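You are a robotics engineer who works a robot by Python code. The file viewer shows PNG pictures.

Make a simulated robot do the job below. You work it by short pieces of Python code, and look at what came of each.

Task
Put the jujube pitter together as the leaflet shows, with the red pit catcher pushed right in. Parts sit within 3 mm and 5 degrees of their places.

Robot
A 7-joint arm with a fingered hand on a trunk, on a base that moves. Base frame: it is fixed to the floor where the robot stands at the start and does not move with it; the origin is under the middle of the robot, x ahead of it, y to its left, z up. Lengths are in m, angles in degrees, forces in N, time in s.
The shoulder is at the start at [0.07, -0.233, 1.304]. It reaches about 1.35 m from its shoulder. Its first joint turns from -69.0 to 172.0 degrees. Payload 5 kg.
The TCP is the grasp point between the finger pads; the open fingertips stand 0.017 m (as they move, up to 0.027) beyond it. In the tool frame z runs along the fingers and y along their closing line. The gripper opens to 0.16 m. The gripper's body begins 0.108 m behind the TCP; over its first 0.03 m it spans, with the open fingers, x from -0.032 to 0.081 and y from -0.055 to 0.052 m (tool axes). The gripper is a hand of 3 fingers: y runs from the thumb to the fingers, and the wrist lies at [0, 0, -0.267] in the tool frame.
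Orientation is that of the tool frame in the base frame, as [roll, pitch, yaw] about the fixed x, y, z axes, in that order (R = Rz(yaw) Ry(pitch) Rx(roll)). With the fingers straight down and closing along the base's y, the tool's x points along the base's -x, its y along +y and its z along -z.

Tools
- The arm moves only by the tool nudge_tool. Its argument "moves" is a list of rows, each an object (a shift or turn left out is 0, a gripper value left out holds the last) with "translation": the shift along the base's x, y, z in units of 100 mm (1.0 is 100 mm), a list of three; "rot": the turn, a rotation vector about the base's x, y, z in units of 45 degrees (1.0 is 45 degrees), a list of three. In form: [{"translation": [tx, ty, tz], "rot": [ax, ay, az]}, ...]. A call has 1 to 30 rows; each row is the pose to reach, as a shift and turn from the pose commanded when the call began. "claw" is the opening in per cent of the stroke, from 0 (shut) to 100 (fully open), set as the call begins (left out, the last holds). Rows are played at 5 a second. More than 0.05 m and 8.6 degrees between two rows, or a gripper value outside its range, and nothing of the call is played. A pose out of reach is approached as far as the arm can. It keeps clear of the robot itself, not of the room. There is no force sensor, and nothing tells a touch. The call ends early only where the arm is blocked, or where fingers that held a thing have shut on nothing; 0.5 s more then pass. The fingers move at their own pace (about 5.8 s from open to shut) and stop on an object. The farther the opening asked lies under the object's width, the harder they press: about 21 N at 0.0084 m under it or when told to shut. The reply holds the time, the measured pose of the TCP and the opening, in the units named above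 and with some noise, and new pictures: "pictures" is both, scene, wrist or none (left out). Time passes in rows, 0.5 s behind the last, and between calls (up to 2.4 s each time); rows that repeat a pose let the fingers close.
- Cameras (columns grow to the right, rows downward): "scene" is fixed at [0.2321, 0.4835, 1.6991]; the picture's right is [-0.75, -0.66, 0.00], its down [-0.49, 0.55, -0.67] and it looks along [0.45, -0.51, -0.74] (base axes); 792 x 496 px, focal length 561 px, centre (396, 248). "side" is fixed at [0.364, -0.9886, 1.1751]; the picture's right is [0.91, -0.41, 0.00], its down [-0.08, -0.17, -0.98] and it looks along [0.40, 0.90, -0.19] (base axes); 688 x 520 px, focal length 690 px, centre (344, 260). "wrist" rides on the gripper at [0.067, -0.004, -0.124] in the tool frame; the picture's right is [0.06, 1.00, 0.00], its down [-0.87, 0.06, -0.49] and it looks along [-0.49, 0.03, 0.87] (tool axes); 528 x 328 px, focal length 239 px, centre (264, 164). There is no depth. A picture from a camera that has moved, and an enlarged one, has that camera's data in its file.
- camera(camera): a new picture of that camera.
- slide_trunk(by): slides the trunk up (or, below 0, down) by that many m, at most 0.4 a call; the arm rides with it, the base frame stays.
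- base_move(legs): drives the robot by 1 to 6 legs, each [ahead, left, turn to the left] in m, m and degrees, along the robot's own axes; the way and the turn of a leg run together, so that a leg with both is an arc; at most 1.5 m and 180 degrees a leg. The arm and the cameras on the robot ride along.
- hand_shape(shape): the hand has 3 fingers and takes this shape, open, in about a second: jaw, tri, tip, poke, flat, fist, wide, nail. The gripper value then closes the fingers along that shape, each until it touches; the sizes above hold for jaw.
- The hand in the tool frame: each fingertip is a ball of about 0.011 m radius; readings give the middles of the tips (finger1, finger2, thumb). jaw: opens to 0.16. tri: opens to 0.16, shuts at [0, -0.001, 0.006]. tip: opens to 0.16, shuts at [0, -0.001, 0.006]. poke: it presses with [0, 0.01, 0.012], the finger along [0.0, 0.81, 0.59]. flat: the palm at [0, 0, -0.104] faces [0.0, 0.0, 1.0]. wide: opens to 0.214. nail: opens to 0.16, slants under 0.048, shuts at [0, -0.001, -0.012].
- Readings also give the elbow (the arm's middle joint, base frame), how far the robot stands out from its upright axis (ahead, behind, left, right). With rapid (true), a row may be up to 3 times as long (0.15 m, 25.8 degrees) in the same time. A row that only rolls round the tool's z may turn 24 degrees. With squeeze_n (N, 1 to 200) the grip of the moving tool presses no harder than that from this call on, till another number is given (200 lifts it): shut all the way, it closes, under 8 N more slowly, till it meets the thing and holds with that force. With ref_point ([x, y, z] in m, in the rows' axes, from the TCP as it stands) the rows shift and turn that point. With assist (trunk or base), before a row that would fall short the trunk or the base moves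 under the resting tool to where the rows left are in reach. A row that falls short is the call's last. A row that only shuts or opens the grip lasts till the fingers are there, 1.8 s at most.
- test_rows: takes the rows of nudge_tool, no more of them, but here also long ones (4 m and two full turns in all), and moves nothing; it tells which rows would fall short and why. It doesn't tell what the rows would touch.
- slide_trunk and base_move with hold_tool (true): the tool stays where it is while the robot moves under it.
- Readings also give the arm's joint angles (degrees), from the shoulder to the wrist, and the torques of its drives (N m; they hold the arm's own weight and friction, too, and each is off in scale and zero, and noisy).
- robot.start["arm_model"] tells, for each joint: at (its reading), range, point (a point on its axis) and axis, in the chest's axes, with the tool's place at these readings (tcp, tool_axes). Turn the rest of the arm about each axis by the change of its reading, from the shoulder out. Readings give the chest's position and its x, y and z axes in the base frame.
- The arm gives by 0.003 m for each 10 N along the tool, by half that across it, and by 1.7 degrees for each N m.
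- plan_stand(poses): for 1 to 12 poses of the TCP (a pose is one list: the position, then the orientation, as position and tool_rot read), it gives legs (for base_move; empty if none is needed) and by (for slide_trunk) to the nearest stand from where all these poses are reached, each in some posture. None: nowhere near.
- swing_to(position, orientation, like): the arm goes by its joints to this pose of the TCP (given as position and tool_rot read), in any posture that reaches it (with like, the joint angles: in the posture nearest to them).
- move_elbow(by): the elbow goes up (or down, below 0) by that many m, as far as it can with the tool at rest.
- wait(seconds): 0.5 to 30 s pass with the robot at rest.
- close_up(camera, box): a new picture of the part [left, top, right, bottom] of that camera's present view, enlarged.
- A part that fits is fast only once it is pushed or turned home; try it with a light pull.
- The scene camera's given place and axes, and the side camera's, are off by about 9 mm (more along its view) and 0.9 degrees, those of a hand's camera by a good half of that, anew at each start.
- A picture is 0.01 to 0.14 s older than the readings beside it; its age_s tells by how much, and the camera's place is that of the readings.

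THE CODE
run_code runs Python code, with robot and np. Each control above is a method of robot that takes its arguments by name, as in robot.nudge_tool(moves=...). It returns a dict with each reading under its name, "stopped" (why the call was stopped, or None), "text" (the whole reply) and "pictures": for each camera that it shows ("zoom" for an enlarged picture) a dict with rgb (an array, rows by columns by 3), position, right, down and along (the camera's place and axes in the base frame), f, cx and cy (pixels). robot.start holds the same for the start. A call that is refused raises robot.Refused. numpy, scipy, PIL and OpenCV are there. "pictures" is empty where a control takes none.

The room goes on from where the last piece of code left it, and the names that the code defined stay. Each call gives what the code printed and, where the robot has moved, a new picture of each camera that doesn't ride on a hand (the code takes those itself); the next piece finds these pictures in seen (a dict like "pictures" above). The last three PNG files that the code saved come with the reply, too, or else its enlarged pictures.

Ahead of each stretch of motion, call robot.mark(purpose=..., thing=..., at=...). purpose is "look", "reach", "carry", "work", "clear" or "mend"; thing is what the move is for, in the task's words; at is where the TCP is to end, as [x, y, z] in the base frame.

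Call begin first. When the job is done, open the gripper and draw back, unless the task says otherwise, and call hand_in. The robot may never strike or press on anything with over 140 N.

Request:
begin()

```text
The code runs in /workdir/runs/start0.
t: 0.0
position: [0.5468, -0.5845, 1.1118]
tool_rot: [179.9, -0.1, 180.0]
width: 0.16
shape: jaw
fingertips: [[0.0145, 0.0893, 0.007], [-0.0147, 0.09, 0.007], [0.0001, -0.0913, 0.0059]]
joint angles: [-8.6, 118.1, 7.5, 119.3, -73.9, 22.7, 36.6]
joint torques: [18.0, 37.48, 17.2, -6.97, 0.38, 0.04, 0.12]
elbow: [0.1466, -0.7228, 1.5644]
trunk travel left (down, up): [-0.694, 0.246]
robot x, y, heading: [0.0006, 0.0044, 0.2]
stands out: [0.607, 0.28, 0.28, 0.835]
chest position: [0.0037, -0.0072, 1.3033]
chest axes: [[1.0, 0.0, -0.0024], [0.0, 1.0, 0.0058], [0.0024, -0.0058, 1.0]]
at 0 s; pictures: scene, side
```

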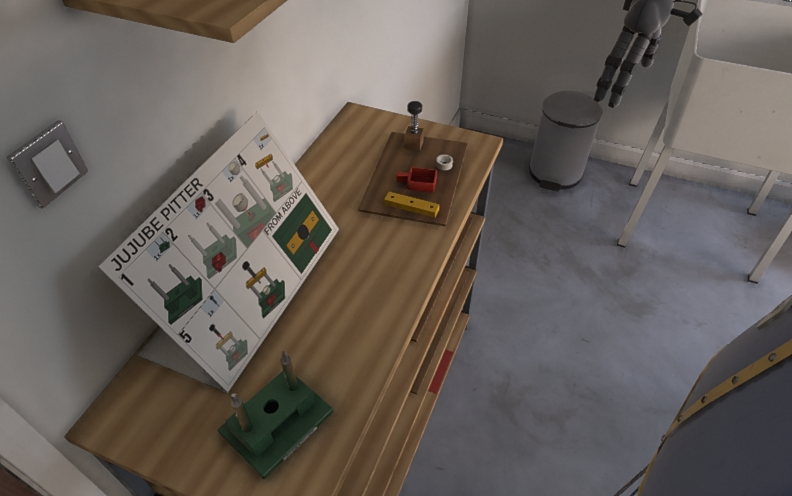

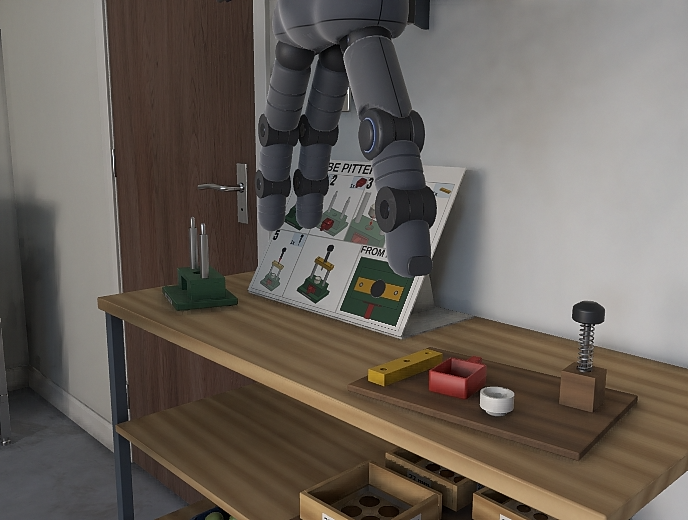

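```python
from PIL import Image
print(robot.start.keys())
print(robot.start['arm_model'])
def save(p,name):
    Image.fromarray(np.asarray(p['rgb']).astype(np.uint8)).save(name)
def zoom(cam,box,name):
    r=robot.close_up(camera=cam,box=box)
    p=r['pictures']['zoom']; save(p,name); print(name,p['rgb'].shape,p['f'],p['cx'],p['cy'])
    return p
z1=zoom('scene',[90,100,350,400],'a.png')
z2=zoom('scene',[340,90,490,240],'b.png')
z3=zoom('scene',[200,340,350,490],'c.png')
```

```text
dict_keys(['stopped', 'text', 't', 'position', 'tool_rot', 'width', 'shape', 'fingertips', 'joint angles', 'joint torques', 'elbow', 'trunk travel left (down, up)', 'robot x, y, heading', 'stands out', 'chest position', 'chest axes', 'pictures', 'arm_model'])
{'at': [-8.57, 118.11, 7.52, 119.31, -73.88, 22.69, 36.57], 'range': [[-66.0, 170.0], [-23.0, 147.0], [-147.0, 147.0], [2.0, 144.0], [-84.0, 84.0], [-115.0, 115.0], [-172.0, 172.0]], 'point': [[0.0668, -0.1377, 0.0015], [0.0668, -0.2257, 0.002], [0.0785, -0.3738, 0.0814], [0.1432, -0.7172, 0.2655], [0.5185, -0.5396, 0.1709], [0.5405, -0.5697, 0.0843], [0.5407, -0.5702, 0.0293]], 'axis': [[0.0, -1.0, 0.0058], [-0.9892, 0.0009, 0.1466], [0.0691, -0.8793, 0.4712], [-0.0013, 0.4723, 0.8815], [0.5487, -0.7366, 0.3954], [0.8028, 0.5962, -0.0033], [0.0037, -0.0104, -0.9999]], 'slides': [False, False, False, False, False, False, False], 'tcp': [0.5415, -0.5725, -0.1824], 'tool_axes': [[-1.0, -0.0006, -0.0037], [-0.0006, 0.9999, -0.0104], [0.0037, -0.0104, -0.9999]]}
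a.png (496, 792, 3) 928.2 654.7 244.7
b.png (496, 792, 3) 1856.5 333.2 522.5
c.png (496, 792, 3) 1856.5 796.1 -304.2
at 0 s; pictures: a.png, b.png, c.png
```

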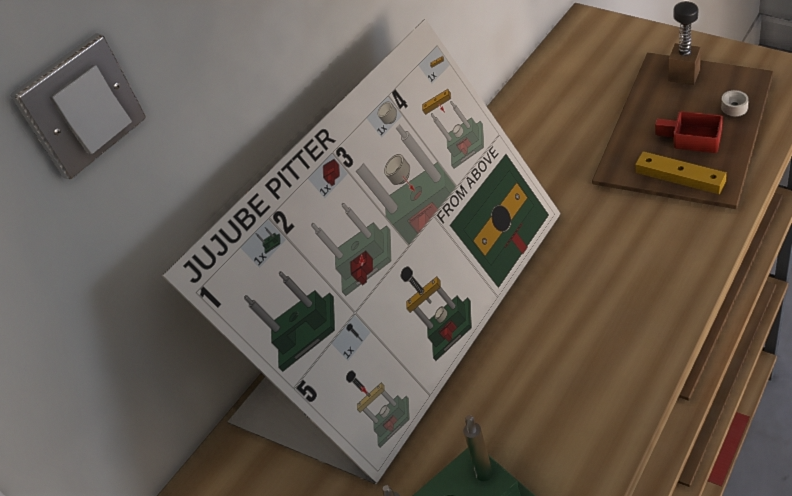

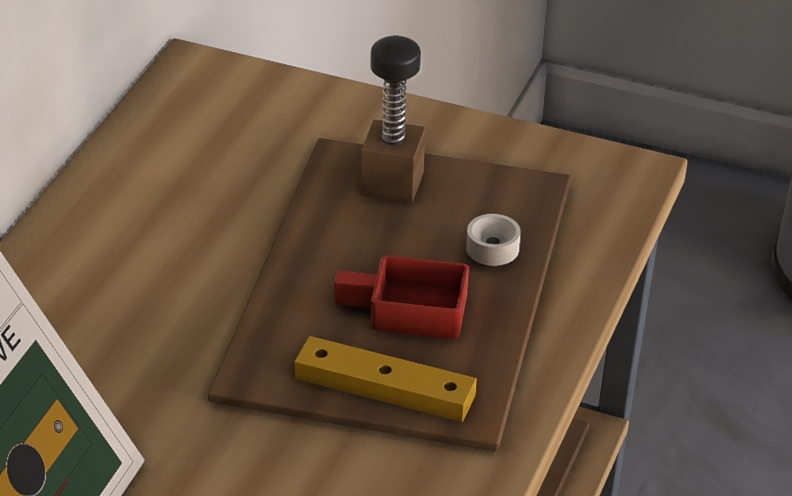

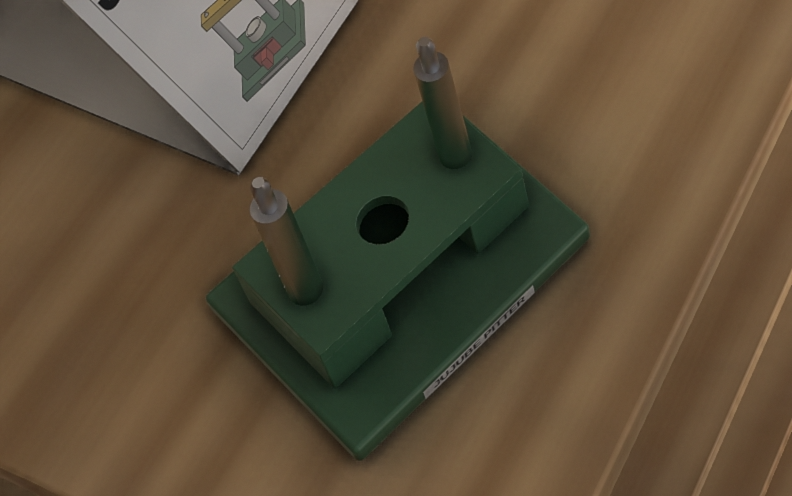

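```python
import cv2
z=zoom('scene',[95,105,345,395],'a.png')
S=robot.start['pictures']['scene']
for k,v in S.items():
    if k!='rgb': print(k,v)
for k,v in z.items():
    if k!='rgb': print(k,v)
# mosaic of 6x zooms
def mosaic(cam,box,sc=6):
    l,t,r,b=box
    base=robot.start['pictures'][cam]
    H,W=base['rgb'].shape[:2]
    w,h=W/sc,H/sc
    out=np.zeros((int((b-t)*sc),int((r-l)*sc),3),np.uint8)
    y=t
    while y<b:
        x=l
        while x<r:
            xx=min(x,W-w); yy=min(y,H-h)
            p=robot.close_up(camera=cam,box=[xx,yy,xx+w,yy+h])['pictures']['zoom']
            s=p['f']/base['f']
            # zoom px -> base px: u=(uz-cx_z)/s+cx
            M=np.array([[sc/s,0,(-p['cx']/s+base['cx']-l)*sc],[0,sc/s,(-p['cy']/s+base['cy']-t)*sc]])
            im=cv2.warpAffine(np.asarray(p['rgb']).astype(np.uint8),M,out.shape[1::-1])
            m=cv2.warpAffine(np.ones(p['rgb'].shape[:2],np.float32),M,out.shape[1::-1])>0.999
            out[m]=im[m]
            x+=w-2
        y+=h-2
    return out
mo=mosaic('scene',[95,105,345,395])
src=(np.array([[100,266],[258,111],[339,231],[229,391]],np.float32)-[95,105])*6
Hm=cv2.getPerspectiveTransform(src.astype(np.float32),np.array([[0,0],[1600,0],[1600,1150],[0,1150]],np.float32))
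leaf=cv2.warpPerspective(mo,Hm,(1600,1150),flags=cv2.INTER_CUBIC)
Image.fromarray(np.clip(leaf*1.4,0,255).astype(np.uint8)).save('leaf.png')
```

```text
a.png (496, 792, 3) 960.2 677.3 244.6
position [0.2321 0.4835 1.6991]
right [-0.7496 -0.6619  0.    ]
down [-0.4887  0.5535 -0.6744]
along [ 0.4464 -0.5055 -0.7384]
f 561.4
cx 396.0
cy 248.0
age_s 0.127
position [0.2321 0.4835 1.6991]
right [-0.7496 -0.6619  0.    ]
down [-0.4887  0.5535 -0.6744]
along [ 0.4464 -0.5055 -0.7384]
f 960.2
cx 677.3
cy 244.6
age_s 0.127
at 0 s; pictures: a.png, leaf.png
```

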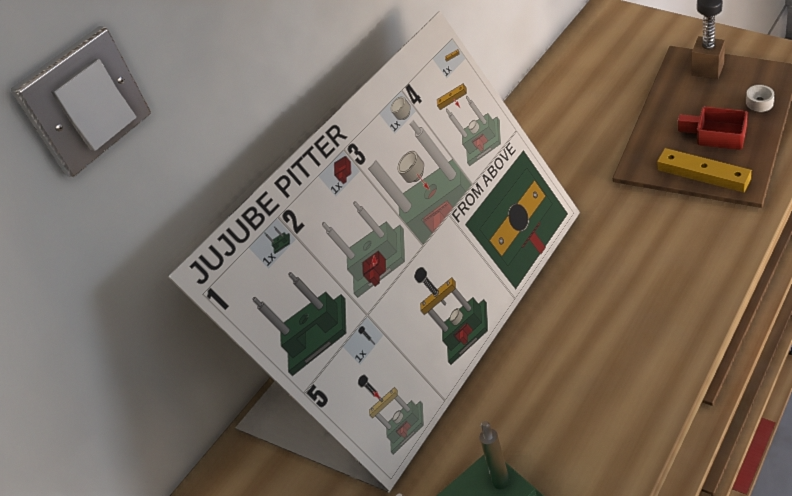

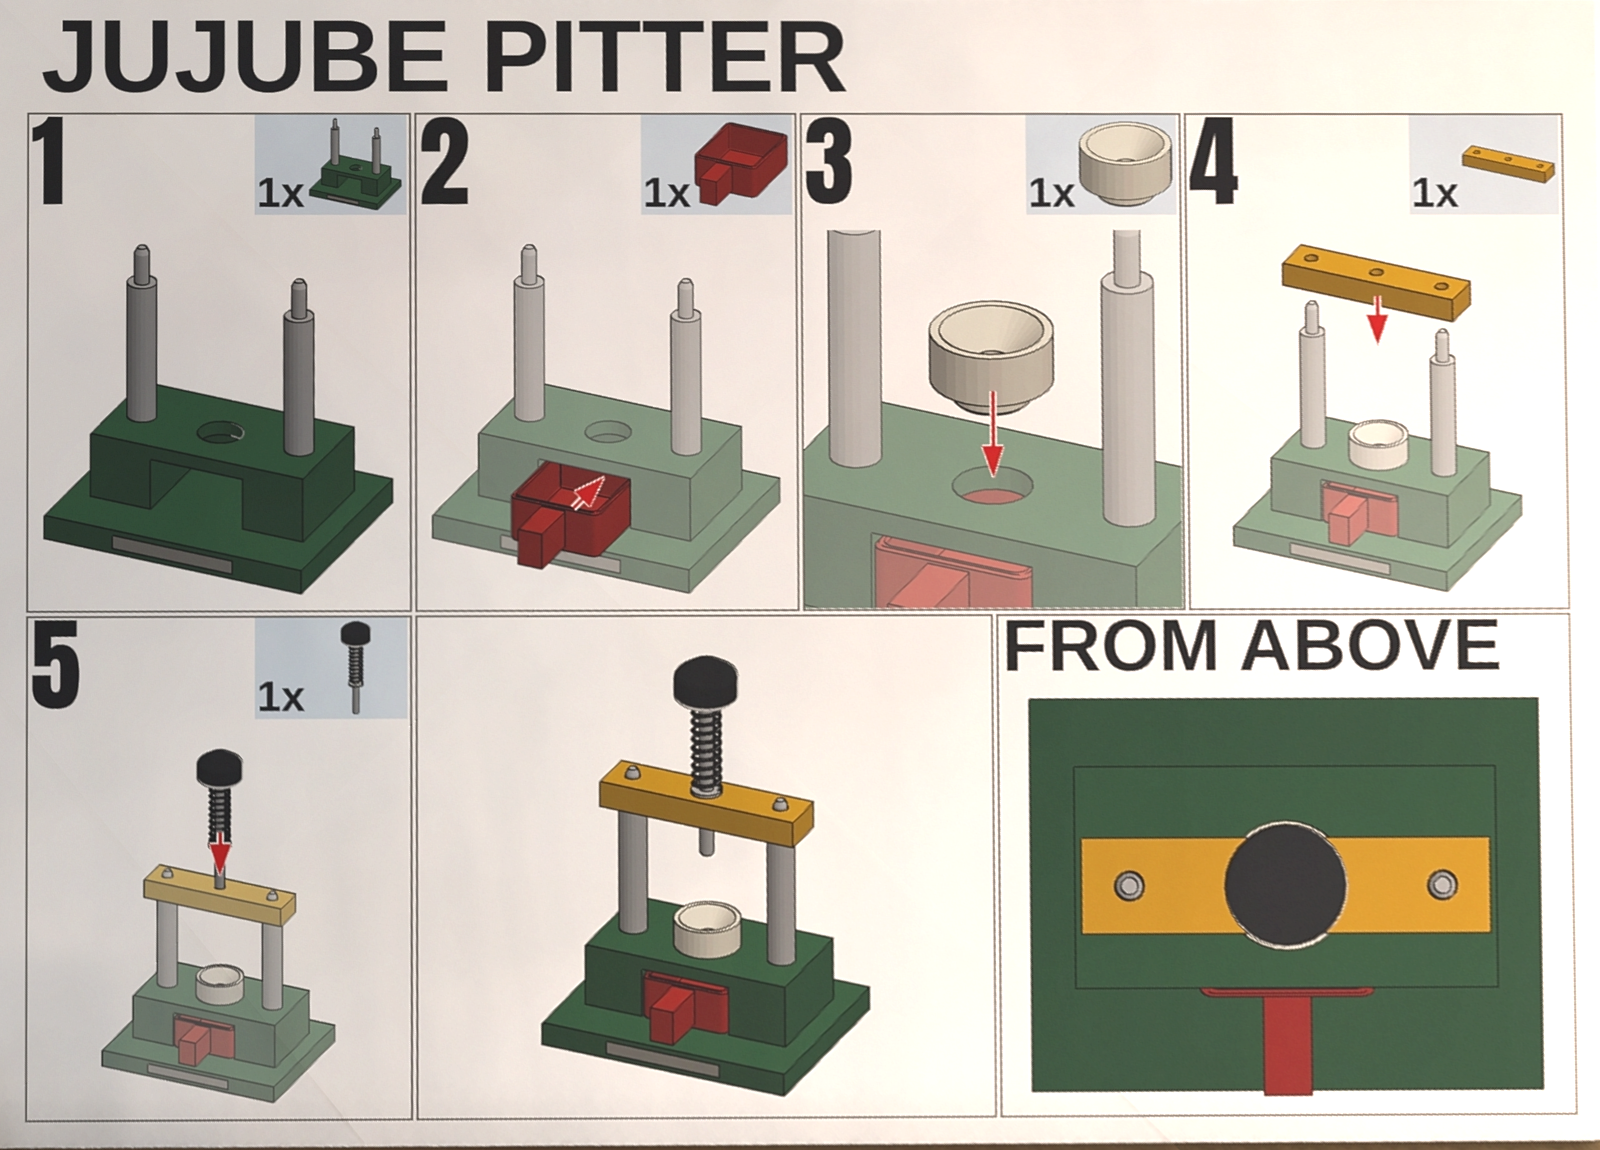

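```python
D=robot.start['pictures']['side']
for k,v in D.items():
    if k!='rgb': print(k,v)
def zc(cam,u,v,name=None,sc=6):
    base=robot.start['pictures'][cam] if cam!='wrist' else dict(rgb=np.zeros((328,528,3)))
    H,W=base['rgb'].shape[:2]
    w,h=W/sc,H/sc
    l=min(max(u-w/2,0),W-w); t=min(max(v-h/2,0),H-h)
    p=robot.close_up(camera=cam,box=[l,t,l+w,t+h])['pictures']['zoom']
    if name: save(p,name)
    return p
sB=zc('side',200,265,'a.png')
sT1=zc('side',422,375,'b.png',5)
sT2=zc('side',550,365,'c.png',3.6)
```

```text
position [ 0.364  -0.9886  1.1751]
right [ 0.9129 -0.4082  0.    ]
down [-0.076  -0.1699 -0.9825]
along [ 0.401   0.897  -0.1861]
f 689.6
cx 344.0
cy 260.0
age_s 0.121
at 0 s; pictures: a.png, b.png, c.png
```

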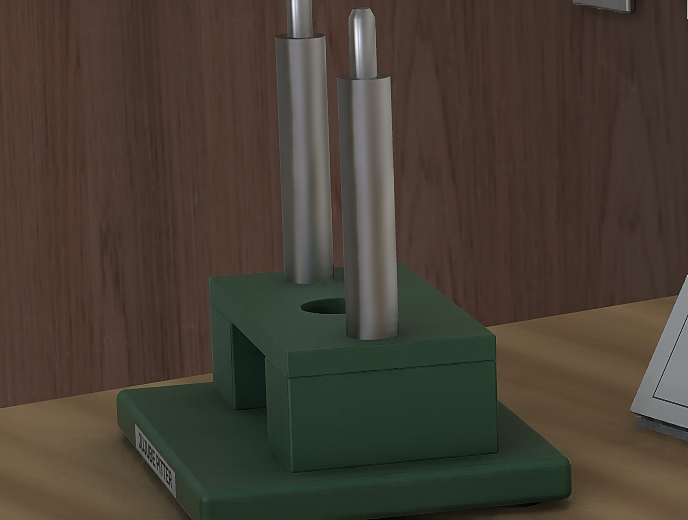

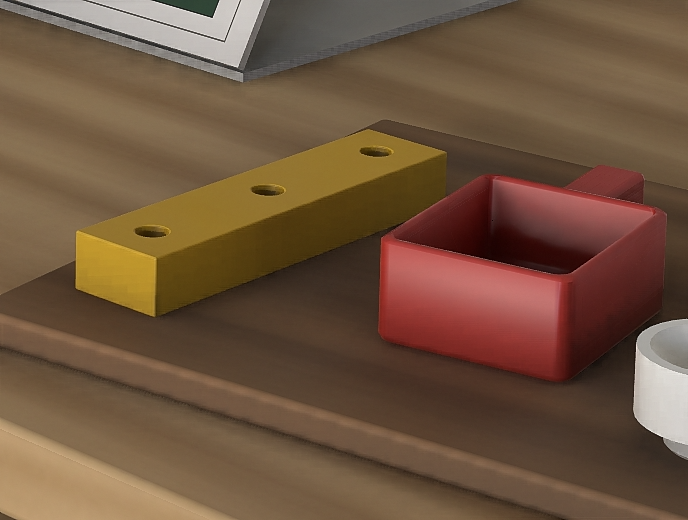

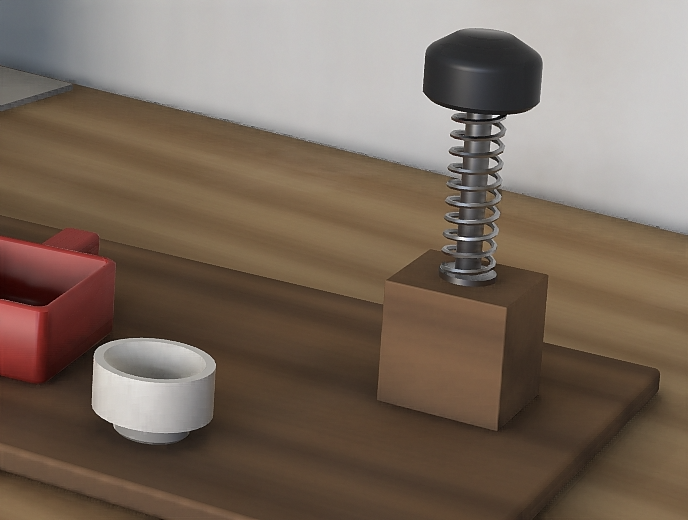

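```python
cT1=zc('scene',415,190,'a.png')
cT2=zc('scene',430,137,'b.png')
w0=robot.camera(camera='wrist')['pictures']['wrist']; save(w0,'c.png')
for k,v in w0.items():
    if k!='rgb': print(k,v)
```

```text
position [ 0.4804 -0.5902  1.2358]
right [-6.29e-02  9.98e-01  1.00e-04]
down [0.8698 0.0548 0.4904]
along [ 0.4895  0.0309 -0.8715]
f 239.2
cx 264.0
cy 164.0
age_s 0.11
at 0 s; pictures: a.png, b.png, c.png
```

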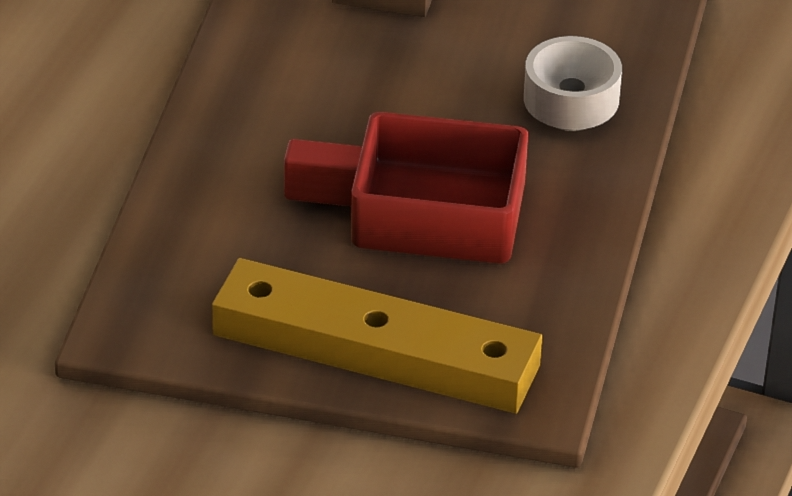

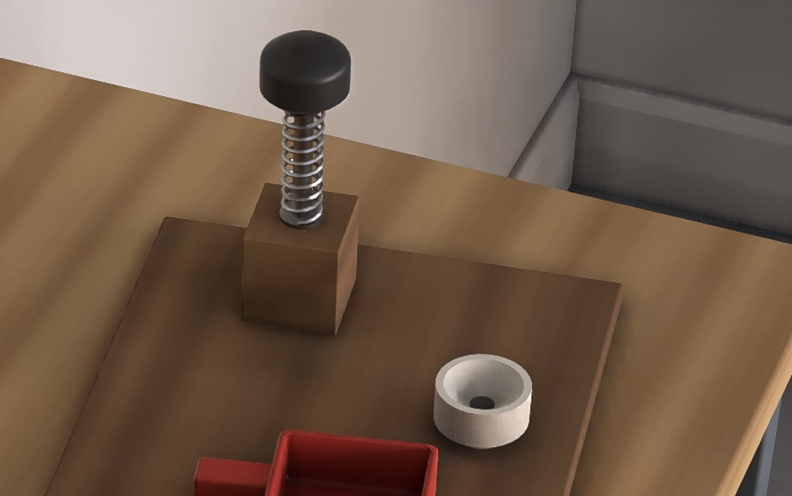

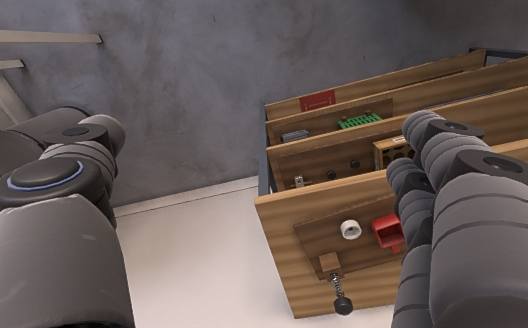

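```python
wA=zc('wrist',350,255,'a.png',3)
cB=zc('scene',277,400,'b.png',5)
sB2=zc('side',200,263,'c.png',5)
def ray(p,u,v):
    d=np.array(p['along'])+np.array(p['right'])*(u-p['cx'])/p['f']+np.array(p['down'])*(v-p['cy'])/p['f']
    return np.array(p['position']),d/np.linalg.norm(d)
def tri(*obs):
    A=np.zeros((3,3));b=np.zeros(3);rs=[ray(*o) for o in obs]
    for o,d in rs:
        M=np.eye(3)-np.outer(d,d);A+=M;b+=M@o
    x=np.linalg.solve(A,b)
    return x.round(4),[round(np.linalg.norm(np.cross(x-o,d)),4) for o,d in rs]
print(tri((cT1,260,289),(sT1,376,151)))
print(tri((cT1,376,319),(sT1,267,190)))
print(tri((cT1,494,349),(sT1,152,231)))
print('cup',tri((cT2,483,384),(sT2,154,361)))
print('knob',tri((cT2,306,45),(sT2,484,34)))
print('hole',tri((z3,383,220),(sB,332,306)))
print('pin',tri((z3,425,43),(sB,361,9)))
```

```text
(array([ 0.8448, -0.1965,  0.867 ]), [np.float64(0.0026), np.float64(0.0026)])
(array([ 0.802 , -0.2119,  0.8669]), [np.float64(0.0021), np.float64(0.0021)])
(array([ 0.7594, -0.2275,  0.867 ]), [np.float64(0.0016), np.float64(0.0016)])
cup (array([ 0.8345, -0.3683,  0.8724]), [np.float64(0.0024), np.float64(0.0024)])
knob (array([ 0.9442, -0.3873,  0.9716]), [np.float64(0.0053), np.float64(0.0053)])
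hole (array([0.638 , 0.3109, 0.9047]), [np.float64(0.0005), np.float64(0.0005)])
pin (array([0.6393, 0.2665, 1.0048]), [np.float64(0.0016), np.float64(0.0016)])
at 0 s; pictures: a.png, b.png, c.png
```

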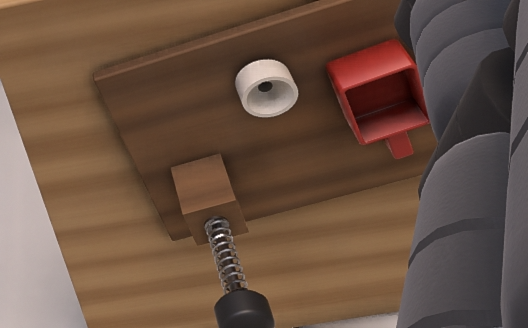

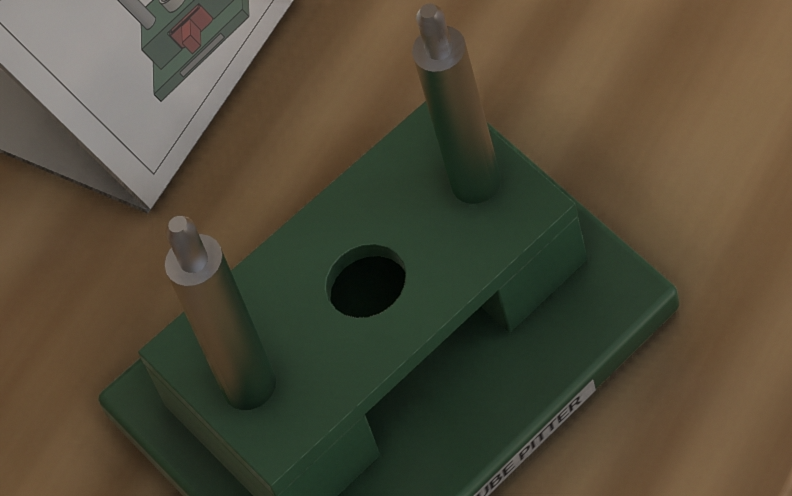

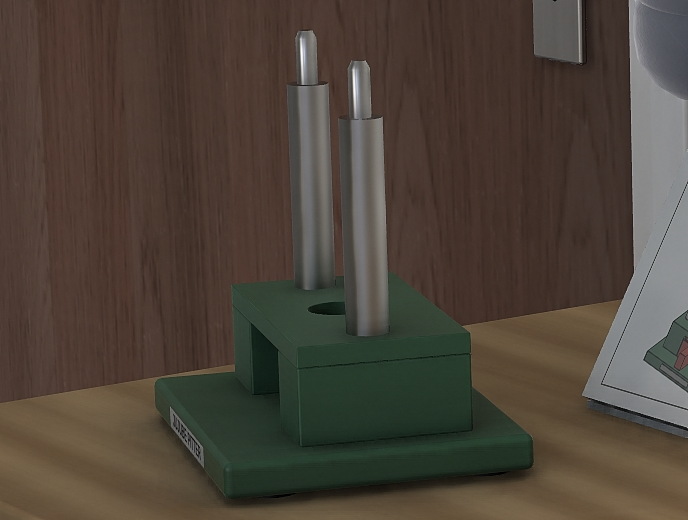

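```python
from scipy.spatial.transform import Rotation as Rot
from scipy.optimize import least_squares
for p in (z1,z2,z3,cT1,cT2,cB,S): p['cam']='scene'
for p in (sB,sT1,sT2,sB2,D): p['cam']='side'
for p in (w0,wA): p['cam']='wrist'
def crop(p,box,name,sc=3,gain=1.5,grid=True):
    l,t,r,b=box
    im=np.asarray(p['rgb'] if isinstance(p,dict) else p).astype(np.float32)[t:b,l:r]
    im=cv2.resize(im,None,fx=sc,fy=sc,interpolation=cv2.INTER_CUBIC)
    im=np.clip(im*gain,0,255).astype(np.uint8).copy()
    if grid:
        for x in range((l//50+1)*50,r,50):
            cv2.line(im,(int((x-l)*sc),0),(int((x-l)*sc),10),(255,255,0),1);cv2.putText(im,str(x),(int((x-l)*sc)-12,22),0,0.4,(255,255,0))
        for y in range((t//50+1)*50,b,50):
            cv2.line(im,(0,int((y-t)*sc)),(10,int((y-t)*sc)),(255,255,0),1);cv2.putText(im,str(y),(12,int((y-t)*sc)+4),0,0.4,(255,255,0))
    Image.fromarray(im).save(name)
_zc=zc
def zc(cam,u,v,name=None,sc=6):
    p=_zc(cam,u,v,name,sc);p['cam']=cam;return p
P=dict(Bx=.638,By=.311,Bz=.905,Ba=0.,bf=.033,bb=.033,bw=.063,bh=.038,ps=.047,hp=.1,hs=.08,tw=.026,tt=.008,pf=.063,pb=.053,pw=.076,
 Yx=.802,Yy=-.212,Yz=.867,Ya=.35,yl=.061,yw=.014,yh=.016,
 Dx=.83,Dy=-.28,Da=.5,dl=.032,dw=.025,dh=.028,hl=.03,hw=.007,ht=.024,hb=.004,Tz=.85,
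 Cx=.8345,Cy=-.368,ch=.024,cr=.019,cb=.006,
 Kx=.944,Ky=-.387,Ka=.3,kw=.02,kh=.045,kt=.12,kr=.018)
for c in ('scene','side','wrist'):
    for k in 'xyzabc': P[c+k]=0.
def Rz(a): c,s=np.cos(a),np.sin(a); return np.array([[c,-s,0],[s,c,0],[0,0,1]])
def campose(p,P):
    c=p['cam']
    R=np.array([p['right'],p['down'],p['along']]).T
    o=np.array(p['position'])+R@np.array([P[c+k] for k in 'xyz'])
    return o,R@cv2.Rodrigues(np.array([P[c+k] for k in 'abc']))[0]
def proj(p,X,P):
    o,R=campose(p,P); q=(np.asarray(X)-o)@R
    return np.stack([p['cx']-.5+p['f']*q[...,0]/q[...,2],p['cy']-.5+p['f']*q[...,1]/q[...,2]],-1)
def cray(p,u,v):
    o,R=campose(p,P); d=R@np.array([(u+.5-p['cx'])/p['f'],(v+.5-p['cy'])/p['f'],1]); return o,d/np.linalg.norm(d)
def ctri(*obs):
    A=np.zeros((3,3));b=np.zeros(3);rs=[cray(*o) for o in obs]
    for o,d in rs:
        M=np.eye(3)-np.outer(d,d);A+=M;b+=M@o
    x=np.linalg.solve(A,b)
    return x.round(4),[round(float(np.linalg.norm(np.cross(x-o,d))),4) for o,d in rs]
def onz(p,u,v,z):
    o,d=cray(p,u,v); return o+d*(z-o[2])/d[2]
def env(P):
    e=dict(P);e['np']=np
    e['B']=lambda *v: np.array([P['Bx'],P['By'],P['Bz']])+Rz(P['Ba'])@v
    e['Y']=lambda *v: np.array([P['Yx'],P['Yy'],P['Tz']])+Rz(P['Ya'])@v
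    e['Dr']=lambda *v: np.array([P['Dx'],P['Dy'],P['Tz']])+Rz(P['Da'])@v
    e['C']=lambda *v: np.array([P['Cx'],P['Cy'],P['Tz']])+v
    e['K']=lambda *v: np.array([P['Kx'],P['Ky'],P['Tz']])+Rz(P['Ka'])@v
    return e
OBS=[]
def add(p,lst,s=1.2):
    for ex,u,v in lst: OBS.append((p,compile(ex,'x','eval'),ex,np.array([u,v],float),s))
add(cB,[('B(0,ps,hp)',179,221),('B(0,-ps,hp)',429,10),('B(0,ps,hs)',193.5,259),('B(0,-ps,hs)',439,48),('B(0,0,0)',366,281),('B(bb,bw,0)',139,353),('B(-bf,-bw,0)',577,205),('B(-bf,bw,0)',272,487),('B(-bf,-bw,-bh)',585,260),('B(-bf,-tw,-bh)',510,332),('B(-bf,-tw,-tt)',499,290),('B(-bf,tw,-tt)',365,414),('B(-bf,tw,-bh)',378,456)])
add(sB2,[('B(0,ps,hp)',305,31),('B(0,-ps,hp)',358,61),('B(0,ps,hs)',308,84),('B(0,-ps,hs)',361,118),('B(-bf,bw,0)',231,284),('B(-bf,-bw,0)',297,348),('B(bb,-bw,0)',470,333),('B(-bf,-bw,-bh)',301,447),('B(bb,-bw,-bh)',473,430),('B(-bf,bw,-bh)',235,376),('B(-bf,tw,-bh)',252,395),('B(-bf,tw,-tt)',250,321),('B(-bf,-tw,-tt)',278,349),('B(-bf,-tw,-bh)',281,427)])
add(cT1,[('Y(ps,0,yh)',260,289),('Y(0,0,yh)',376,319),('Y(-ps,0,yh)',494,349),('Y(yl,-yw,yh)',239,258),('Y(yl,yw,yh)',213,303),('Y(yl,yw,0)',213,334),('Y(-yl,-yw,yh)',542,335),('Y(-yl,yw,yh)',518,382),('Y(-yl,yw,0)',516,413),('C(0,0,ch)',573,66),('Dr(dl+hl,-hw,ht)',290,140),('Dr(dl+hl,hw,ht)',285,164),('Dr(dl+hl,hw,hb)',286,199)])
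add(sT1,[('Y(ps,0,yh)',376,151),('Y(0,0,yh)',267,190),('Y(-ps,0,yh)',152,231),('Y(-yl,yw,yh)',77,231),('Y(-yl,yw,0)',76,289),('Y(-yl,-yw,yh)',157,257),('Y(-yl,-yw,0)',156,316),('Y(yl,-yw,yh)',447,152),('Y(yl,yw,yh)',369,129),('Dr(dl+hl,hw,ht)',601,164),('Dr(dl+hl,-hw,ht)',644,173)])
add(cT1,[('Dr(dl,-dw,dh)',371,111),('Dr(-dl,-dw,dh)',530,127),('Dr(dl,dw,dh)',351,194),('Dr(-dl,dw,dh)',516,211)],2.5)
add(sT1,[('Dr(-dl,dw,dh)',377,238),('Dr(-dl,-dw,dh)',569,282),('Dr(dl,-dw,dh)',671,209),('Dr(dl,dw,dh)',486,172)],2.5)
add(cT2,[('C(0,0,ch)',483,384),('K(kw,-kw,kh)',265,183),('K(-kw,-kw,kh)',358,196),('K(-kw,kw,kh)',338,251),('K(kw,kw,kh)',244,238),('K(kw,kw,0)',243,319),('K(-kw,kw,0)',335,333)])
add(sT2,[('C(0,0,ch)',154,360),('K(-kw,kw,kh)',385,280),('K(-kw,-kw,kh)',506,306),('K(kw,-kw,kh)',549,275),('K(-kw,kw,0)',377,400),('K(-kw,-kw,0)',498,431),('K(kw,-kw,0)',540,394)])
add(wA,[('C(0,0,ch)',270,96),('K(-kw,-kw,0)',171,167),('K(-kw,kw,0)',221,153),('K(-kw,-kw,kh)',182,213),('K(-kw,kw,kh)',236,199),('K(kw,kw,kh)',247,232),('K(kw,-kw,kh)',196,245)])
# free landmarks: tray and table corners
def free(name,X):
    for k,x in zip('xyz',X): P[name+k]=float(x)
free('t1',tri((cT2,621,284),(wA,94,77))[0]); add(cT2,[('np.array([t1x,t1y,Tz])',621,284)],2); add(wA,[('np.array([t1x,t1y,Tz])',94,78)],2); add(D,[('np.array([t1x,t1y,Tz])',579,453)],1)
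free('t2',tri((cT2,165,216),(wA,172,240))[0]); add(cT2,[('np.array([t2x,t2y,Tz])',165,216)],2); add(wA,[('np.array([t2x,t2y,Tz])',172,240)],2); add(sT2,[('np.array([t2x,t2y,Tz])',660,370)],2)
PRI={}
for c,s in (('scene',1),('side',1),('wrist',.55)):
    for k in 'xy': PRI[c+k]=(0,.005*s)
    PRI[c+'z']=(0,.009*s)
    for k in 'abc': PRI[c+k]=(0,.010*s)
EXTRA=[]
def solve(keys=None,verbose=True):
    keys=keys or list(P)
    x0=np.array([P[k] for k in keys])
    def res(x):
        Q=dict(P);Q.update(zip(keys,x));e=env(Q)
        r=[(proj(p,eval(c,e),Q)-uv)/s for p,c,ex,uv,s in OBS]
        r.append([(Q[k]-m)/s for k,(m,s) in PRI.items()])
        r.append((x-x0)/1.0)
        for f in EXTRA: r.append(f(Q,e))
        return np.concatenate(r)
    o=least_squares(res,x0,loss='soft_l1',f_scale=2,x_scale=.001)
    P.update(zip(keys,map(float,o.x)))
    sd=np.sqrt(np.diag(np.linalg.inv(o.jac.T@o.jac)))
    if verbose:
        print(', '.join(f'{k}={P[k]:.4f}±{s:.4f}' for k,s in zip(keys,sd)))
        e=env(P)
        for p,c,ex,uv,s in OBS:
            d=proj(p,eval(c,e),P)-uv
            if np.abs(d).max()>1.8*s: print(p['cam'],ex,d.round(1))
        print('cost',o.cost,len(OBS))
solve()
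```

```text
Bx=0.6461±0.0041, By=0.2993±0.0058, Bz=0.8952±0.0041, Ba=-0.0047±0.0043, bf=0.0298±0.0003, bb=0.0342±0.0004, bw=0.0612±0.0005, bh=0.0370±0.0004, ps=0.0455±0.0003, hp=0.1016±0.0008, hs=0.0806±0.0007, tw=0.0273±0.0003, tt=0.0075±0.0004, pf=0.0630±1.0000, pb=0.0530±1.0000, pw=0.0760±1.0000, Yx=0.8007±0.0037, Yy=-0.2304±0.0037, Yz=0.8670±1.0000, Ya=0.3507±0.0047, yl=0.0592±0.0004, yw=0.0136±0.0002, yh=0.0154±0.0003, Dx=0.8311±0.0038, Dy=-0.3057±0.0036, Da=0.5512±0.0067, dl=0.0309±0.0004, dw=0.0254±0.0004, dh=0.0265±0.0004, hl=0.0286±0.0007, hw=0.0061±0.0002, ht=0.0238±0.0003, hb=0.0041±0.0007, Tz=0.8518±0.0041, Cx=0.8300±0.0038, Cy=-0.3865±0.0035, ch=0.0236±0.0004, cr=0.0190±1.0000, cb=0.0060±1.0000, Kx=0.9393±0.0043, Ky=-0.4058±0.0036, Ka=0.4624±0.0073, kw=0.0196±0.0002, kh=0.0415±0.0004, kt=0.1200±1.0000, kr=0.0180±1.0000, scenex=0.0022±0.0046, sceney=-0.0028±0.0039, scenez=-0.0070±0.0078, scenea=0.0063±0.0015, sceneb=0.0070±0.0029, scenec=0.0070±0.0032, sidex=-0.0007±0.0038, sidey=0.0011±0.0036, sidez=-0.0002±0.0051, sidea=-0.0062±0.0019, sideb=0.0066±0.0037, sidec=-0.0028±0.0014, wristx=0.0005±0.0026, wristy=0.0002±0.0024, wristz=0.0030±0.0040, wrista=0.0029±0.0044, wristb=0.0007±0.0049, wristc=-0.0029±0.0047, t1x=0.8446±0.0040, t1y=-0.5027±0.0035, t1z=0.8325±1.0000, t2x=1.0200±0.0048, t2y=-0.4142±0.0038, t2z=0.8358±1.0000
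scene B(-bf,-bw,-bh) [ 2.3 -0.4]
scene Dr(dl+hl,hw,ht) [-0.2 -4.4]
cost 30.128667426979842 86
at 0 s; pictures: none, as the robot has not moved
```

```python
h1=zc('side',340,200,'a.png',3)
h2=zc('scene',630,70,'b.png',5)
h3=zc('side',340,130,'c.png',1.7)
print(robot.start['text'])
```

```text
t: 0.0
position: [0.5468, -0.5845, 1.1118]
tool_rot: [179.9, -0.1, 180.0]
width: 0.16
shape: jaw
fingertips: [[0.0145, 0.0893, 0.007], [-0.0147, 0.09, 0.007], [0.0001, -0.0913, 0.0059]]
joint angles: [-8.6, 118.1, 7.5, 119.3, -73.9, 22.7, 36.6]
joint torques: [18.0, 37.48, 17.2, -6.97, 0.38, 0.04, 0.12]
elbow: [0.1466, -0.7228, 1.5644]
trunk travel left (down, up): [-0.694, 0.246]
robot x, y, heading: [0.0006, 0.0044, 0.2]
stands out: [0.607, 0.28, 0.28, 0.835]
chest position: [0.0037, -0.0072, 1.3033]
chest axes: [[1.0, 0.0, -0.0024], [0.0, 1.0, 0.0058], [0.0024, -0.0058, 1.0]]
at 0 s; pictures: a.png, b.png, c.png
```

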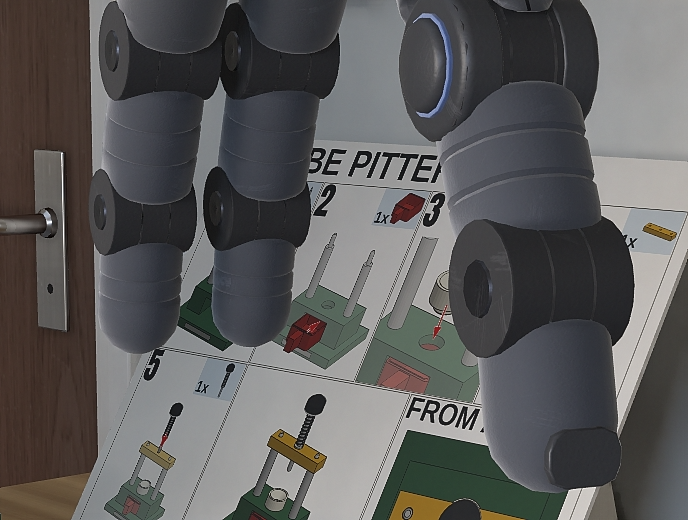

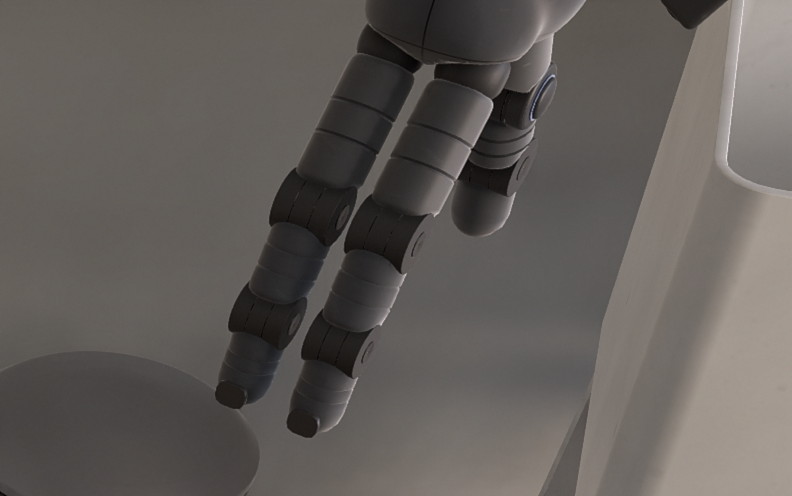

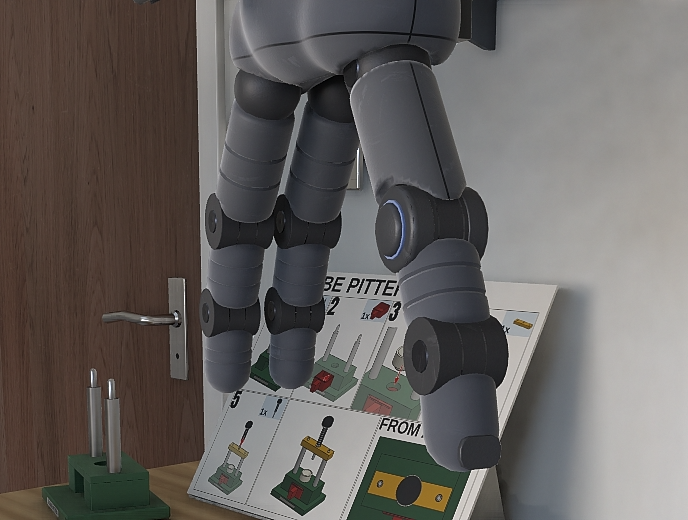

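```python
def Rt(r): return Rot.from_euler('xyz',r['tool_rot'],degrees=True).as_matrix()
def tipsW(r): return np.array(r['position'])+np.array(r['fingertips'])@Rt(r).T
def overlay(p,name,pts=(),lines=(),balls=(),sc=2,gain=1.4,box=None):
    im=cv2.resize(np.clip(np.asarray(p['rgb']).astype(np.float32)*gain,0,255).astype(np.uint8),None,fx=sc,fy=sc,interpolation=cv2.INTER_CUBIC)
    o,R=campose(p,P)
    f=lambda X:tuple(int(np.clip(v,-1e6,1e6)) for v in np.round(((proj(p,X,P)+.5)*sc-.5)*16))
    for X in pts: cv2.circle(im,f(X),32,(0,255,255),1,cv2.LINE_AA,4)
    for L in lines:
        for a,b in zip(L[:-1],L[1:]):
            if (a-o)@R[:,2]>.01 and (b-o)@R[:,2]>.01: cv2.line(im,f(a),f(b),(0,255,255),1,cv2.LINE_AA,4)
    for X,r in balls:
        cv2.circle(im,f(X),int(16*sc*p['f']*r/((X-o)@R[:,2])),(255,255,0),1,cv2.LINE_AA,4)
    if box: im=im[box[1]*sc:box[3]*sc,box[0]*sc:box[2]*sc]
    if name: Image.fromarray(im).save(name)
    return im
T=tipsW(robot.start)
overlay(h1,'a.png',balls=[(t,.011) for t in T]); overlay(h2,'b.png',balls=[(t,.011) for t in T],gain=2)
print(proj(h1,T,P),proj(h2,T,P))
for uv in [(348,102),(503,138),(66,436),(333,495)]: print('table',onz(S,*uv,.843).round(3))
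print('leaf TR',ctri((S,258,111),(D,465,168)),'BR',ctri((S,339,231),(D,401,336)),'BL',ctri((S,229,391),(D,248,290)))
print('switch',ctri((S,42,207),(D,345,111)))
o,d=cray(S,65,5);print(o,d)
for z in (1.3,1.4,1.45,1.5): print(z,onz(S,65,5,z).round(3),onz(S,234,41,z).round(3),onz(S,287,0,z).round(3))
print('floor corner',onz(S,461,125,0))
h4=zc('scene',665,30,'c.png',5)
```

```text
[[155.86491308 311.815167  ]
 [262.10846631 305.94417761]
 [565.80568059 427.0306949 ]] [[294.73736281 406.4723743 ]
 [224.40913514 379.94467047]
 [460.96996681 211.10501875]]
table [ 1.207 -0.447  0.843]
table [ 0.793 -0.588  0.843]
table [0.88  0.535 0.843]
table [0.493 0.32  0.843]
leaf TR (array([ 1.0175, -0.032 ,  1.1046]), [0.0, 0.0]) BR (array([ 0.8761, -0.0768,  0.8456]), [0.0028, 0.0028]) BL (array([0.746 , 0.3157, 0.8469]), [0.0008, 0.0008])
switch (array([0.974 , 0.3708, 1.1896]), [0.0154, 0.0154])
[0.22869383 0.48408417 1.70616239] [ 0.88588071 -0.29723488 -0.35618366]
1.3 [1.239 0.145 1.3  ] [0.932 0.04  1.3  ] [ 0.978 -0.106  1.3  ]
1.4 [0.99  0.229 1.4  ] [0.759 0.149 1.4  ] [0.794 0.039 1.4  ]
1.45 [0.866 0.27  1.45 ] [0.672 0.204 1.45 ] [0.701 0.112 1.45 ]
1.5 [0.741 0.312 1.5  ] [0.586 0.259 1.5  ] [0.609 0.185 1.5  ]
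floor corner [ 1.57071429 -1.58664179  0.        ]
at 0 s; pictures: a.png, b.png, c.png
```

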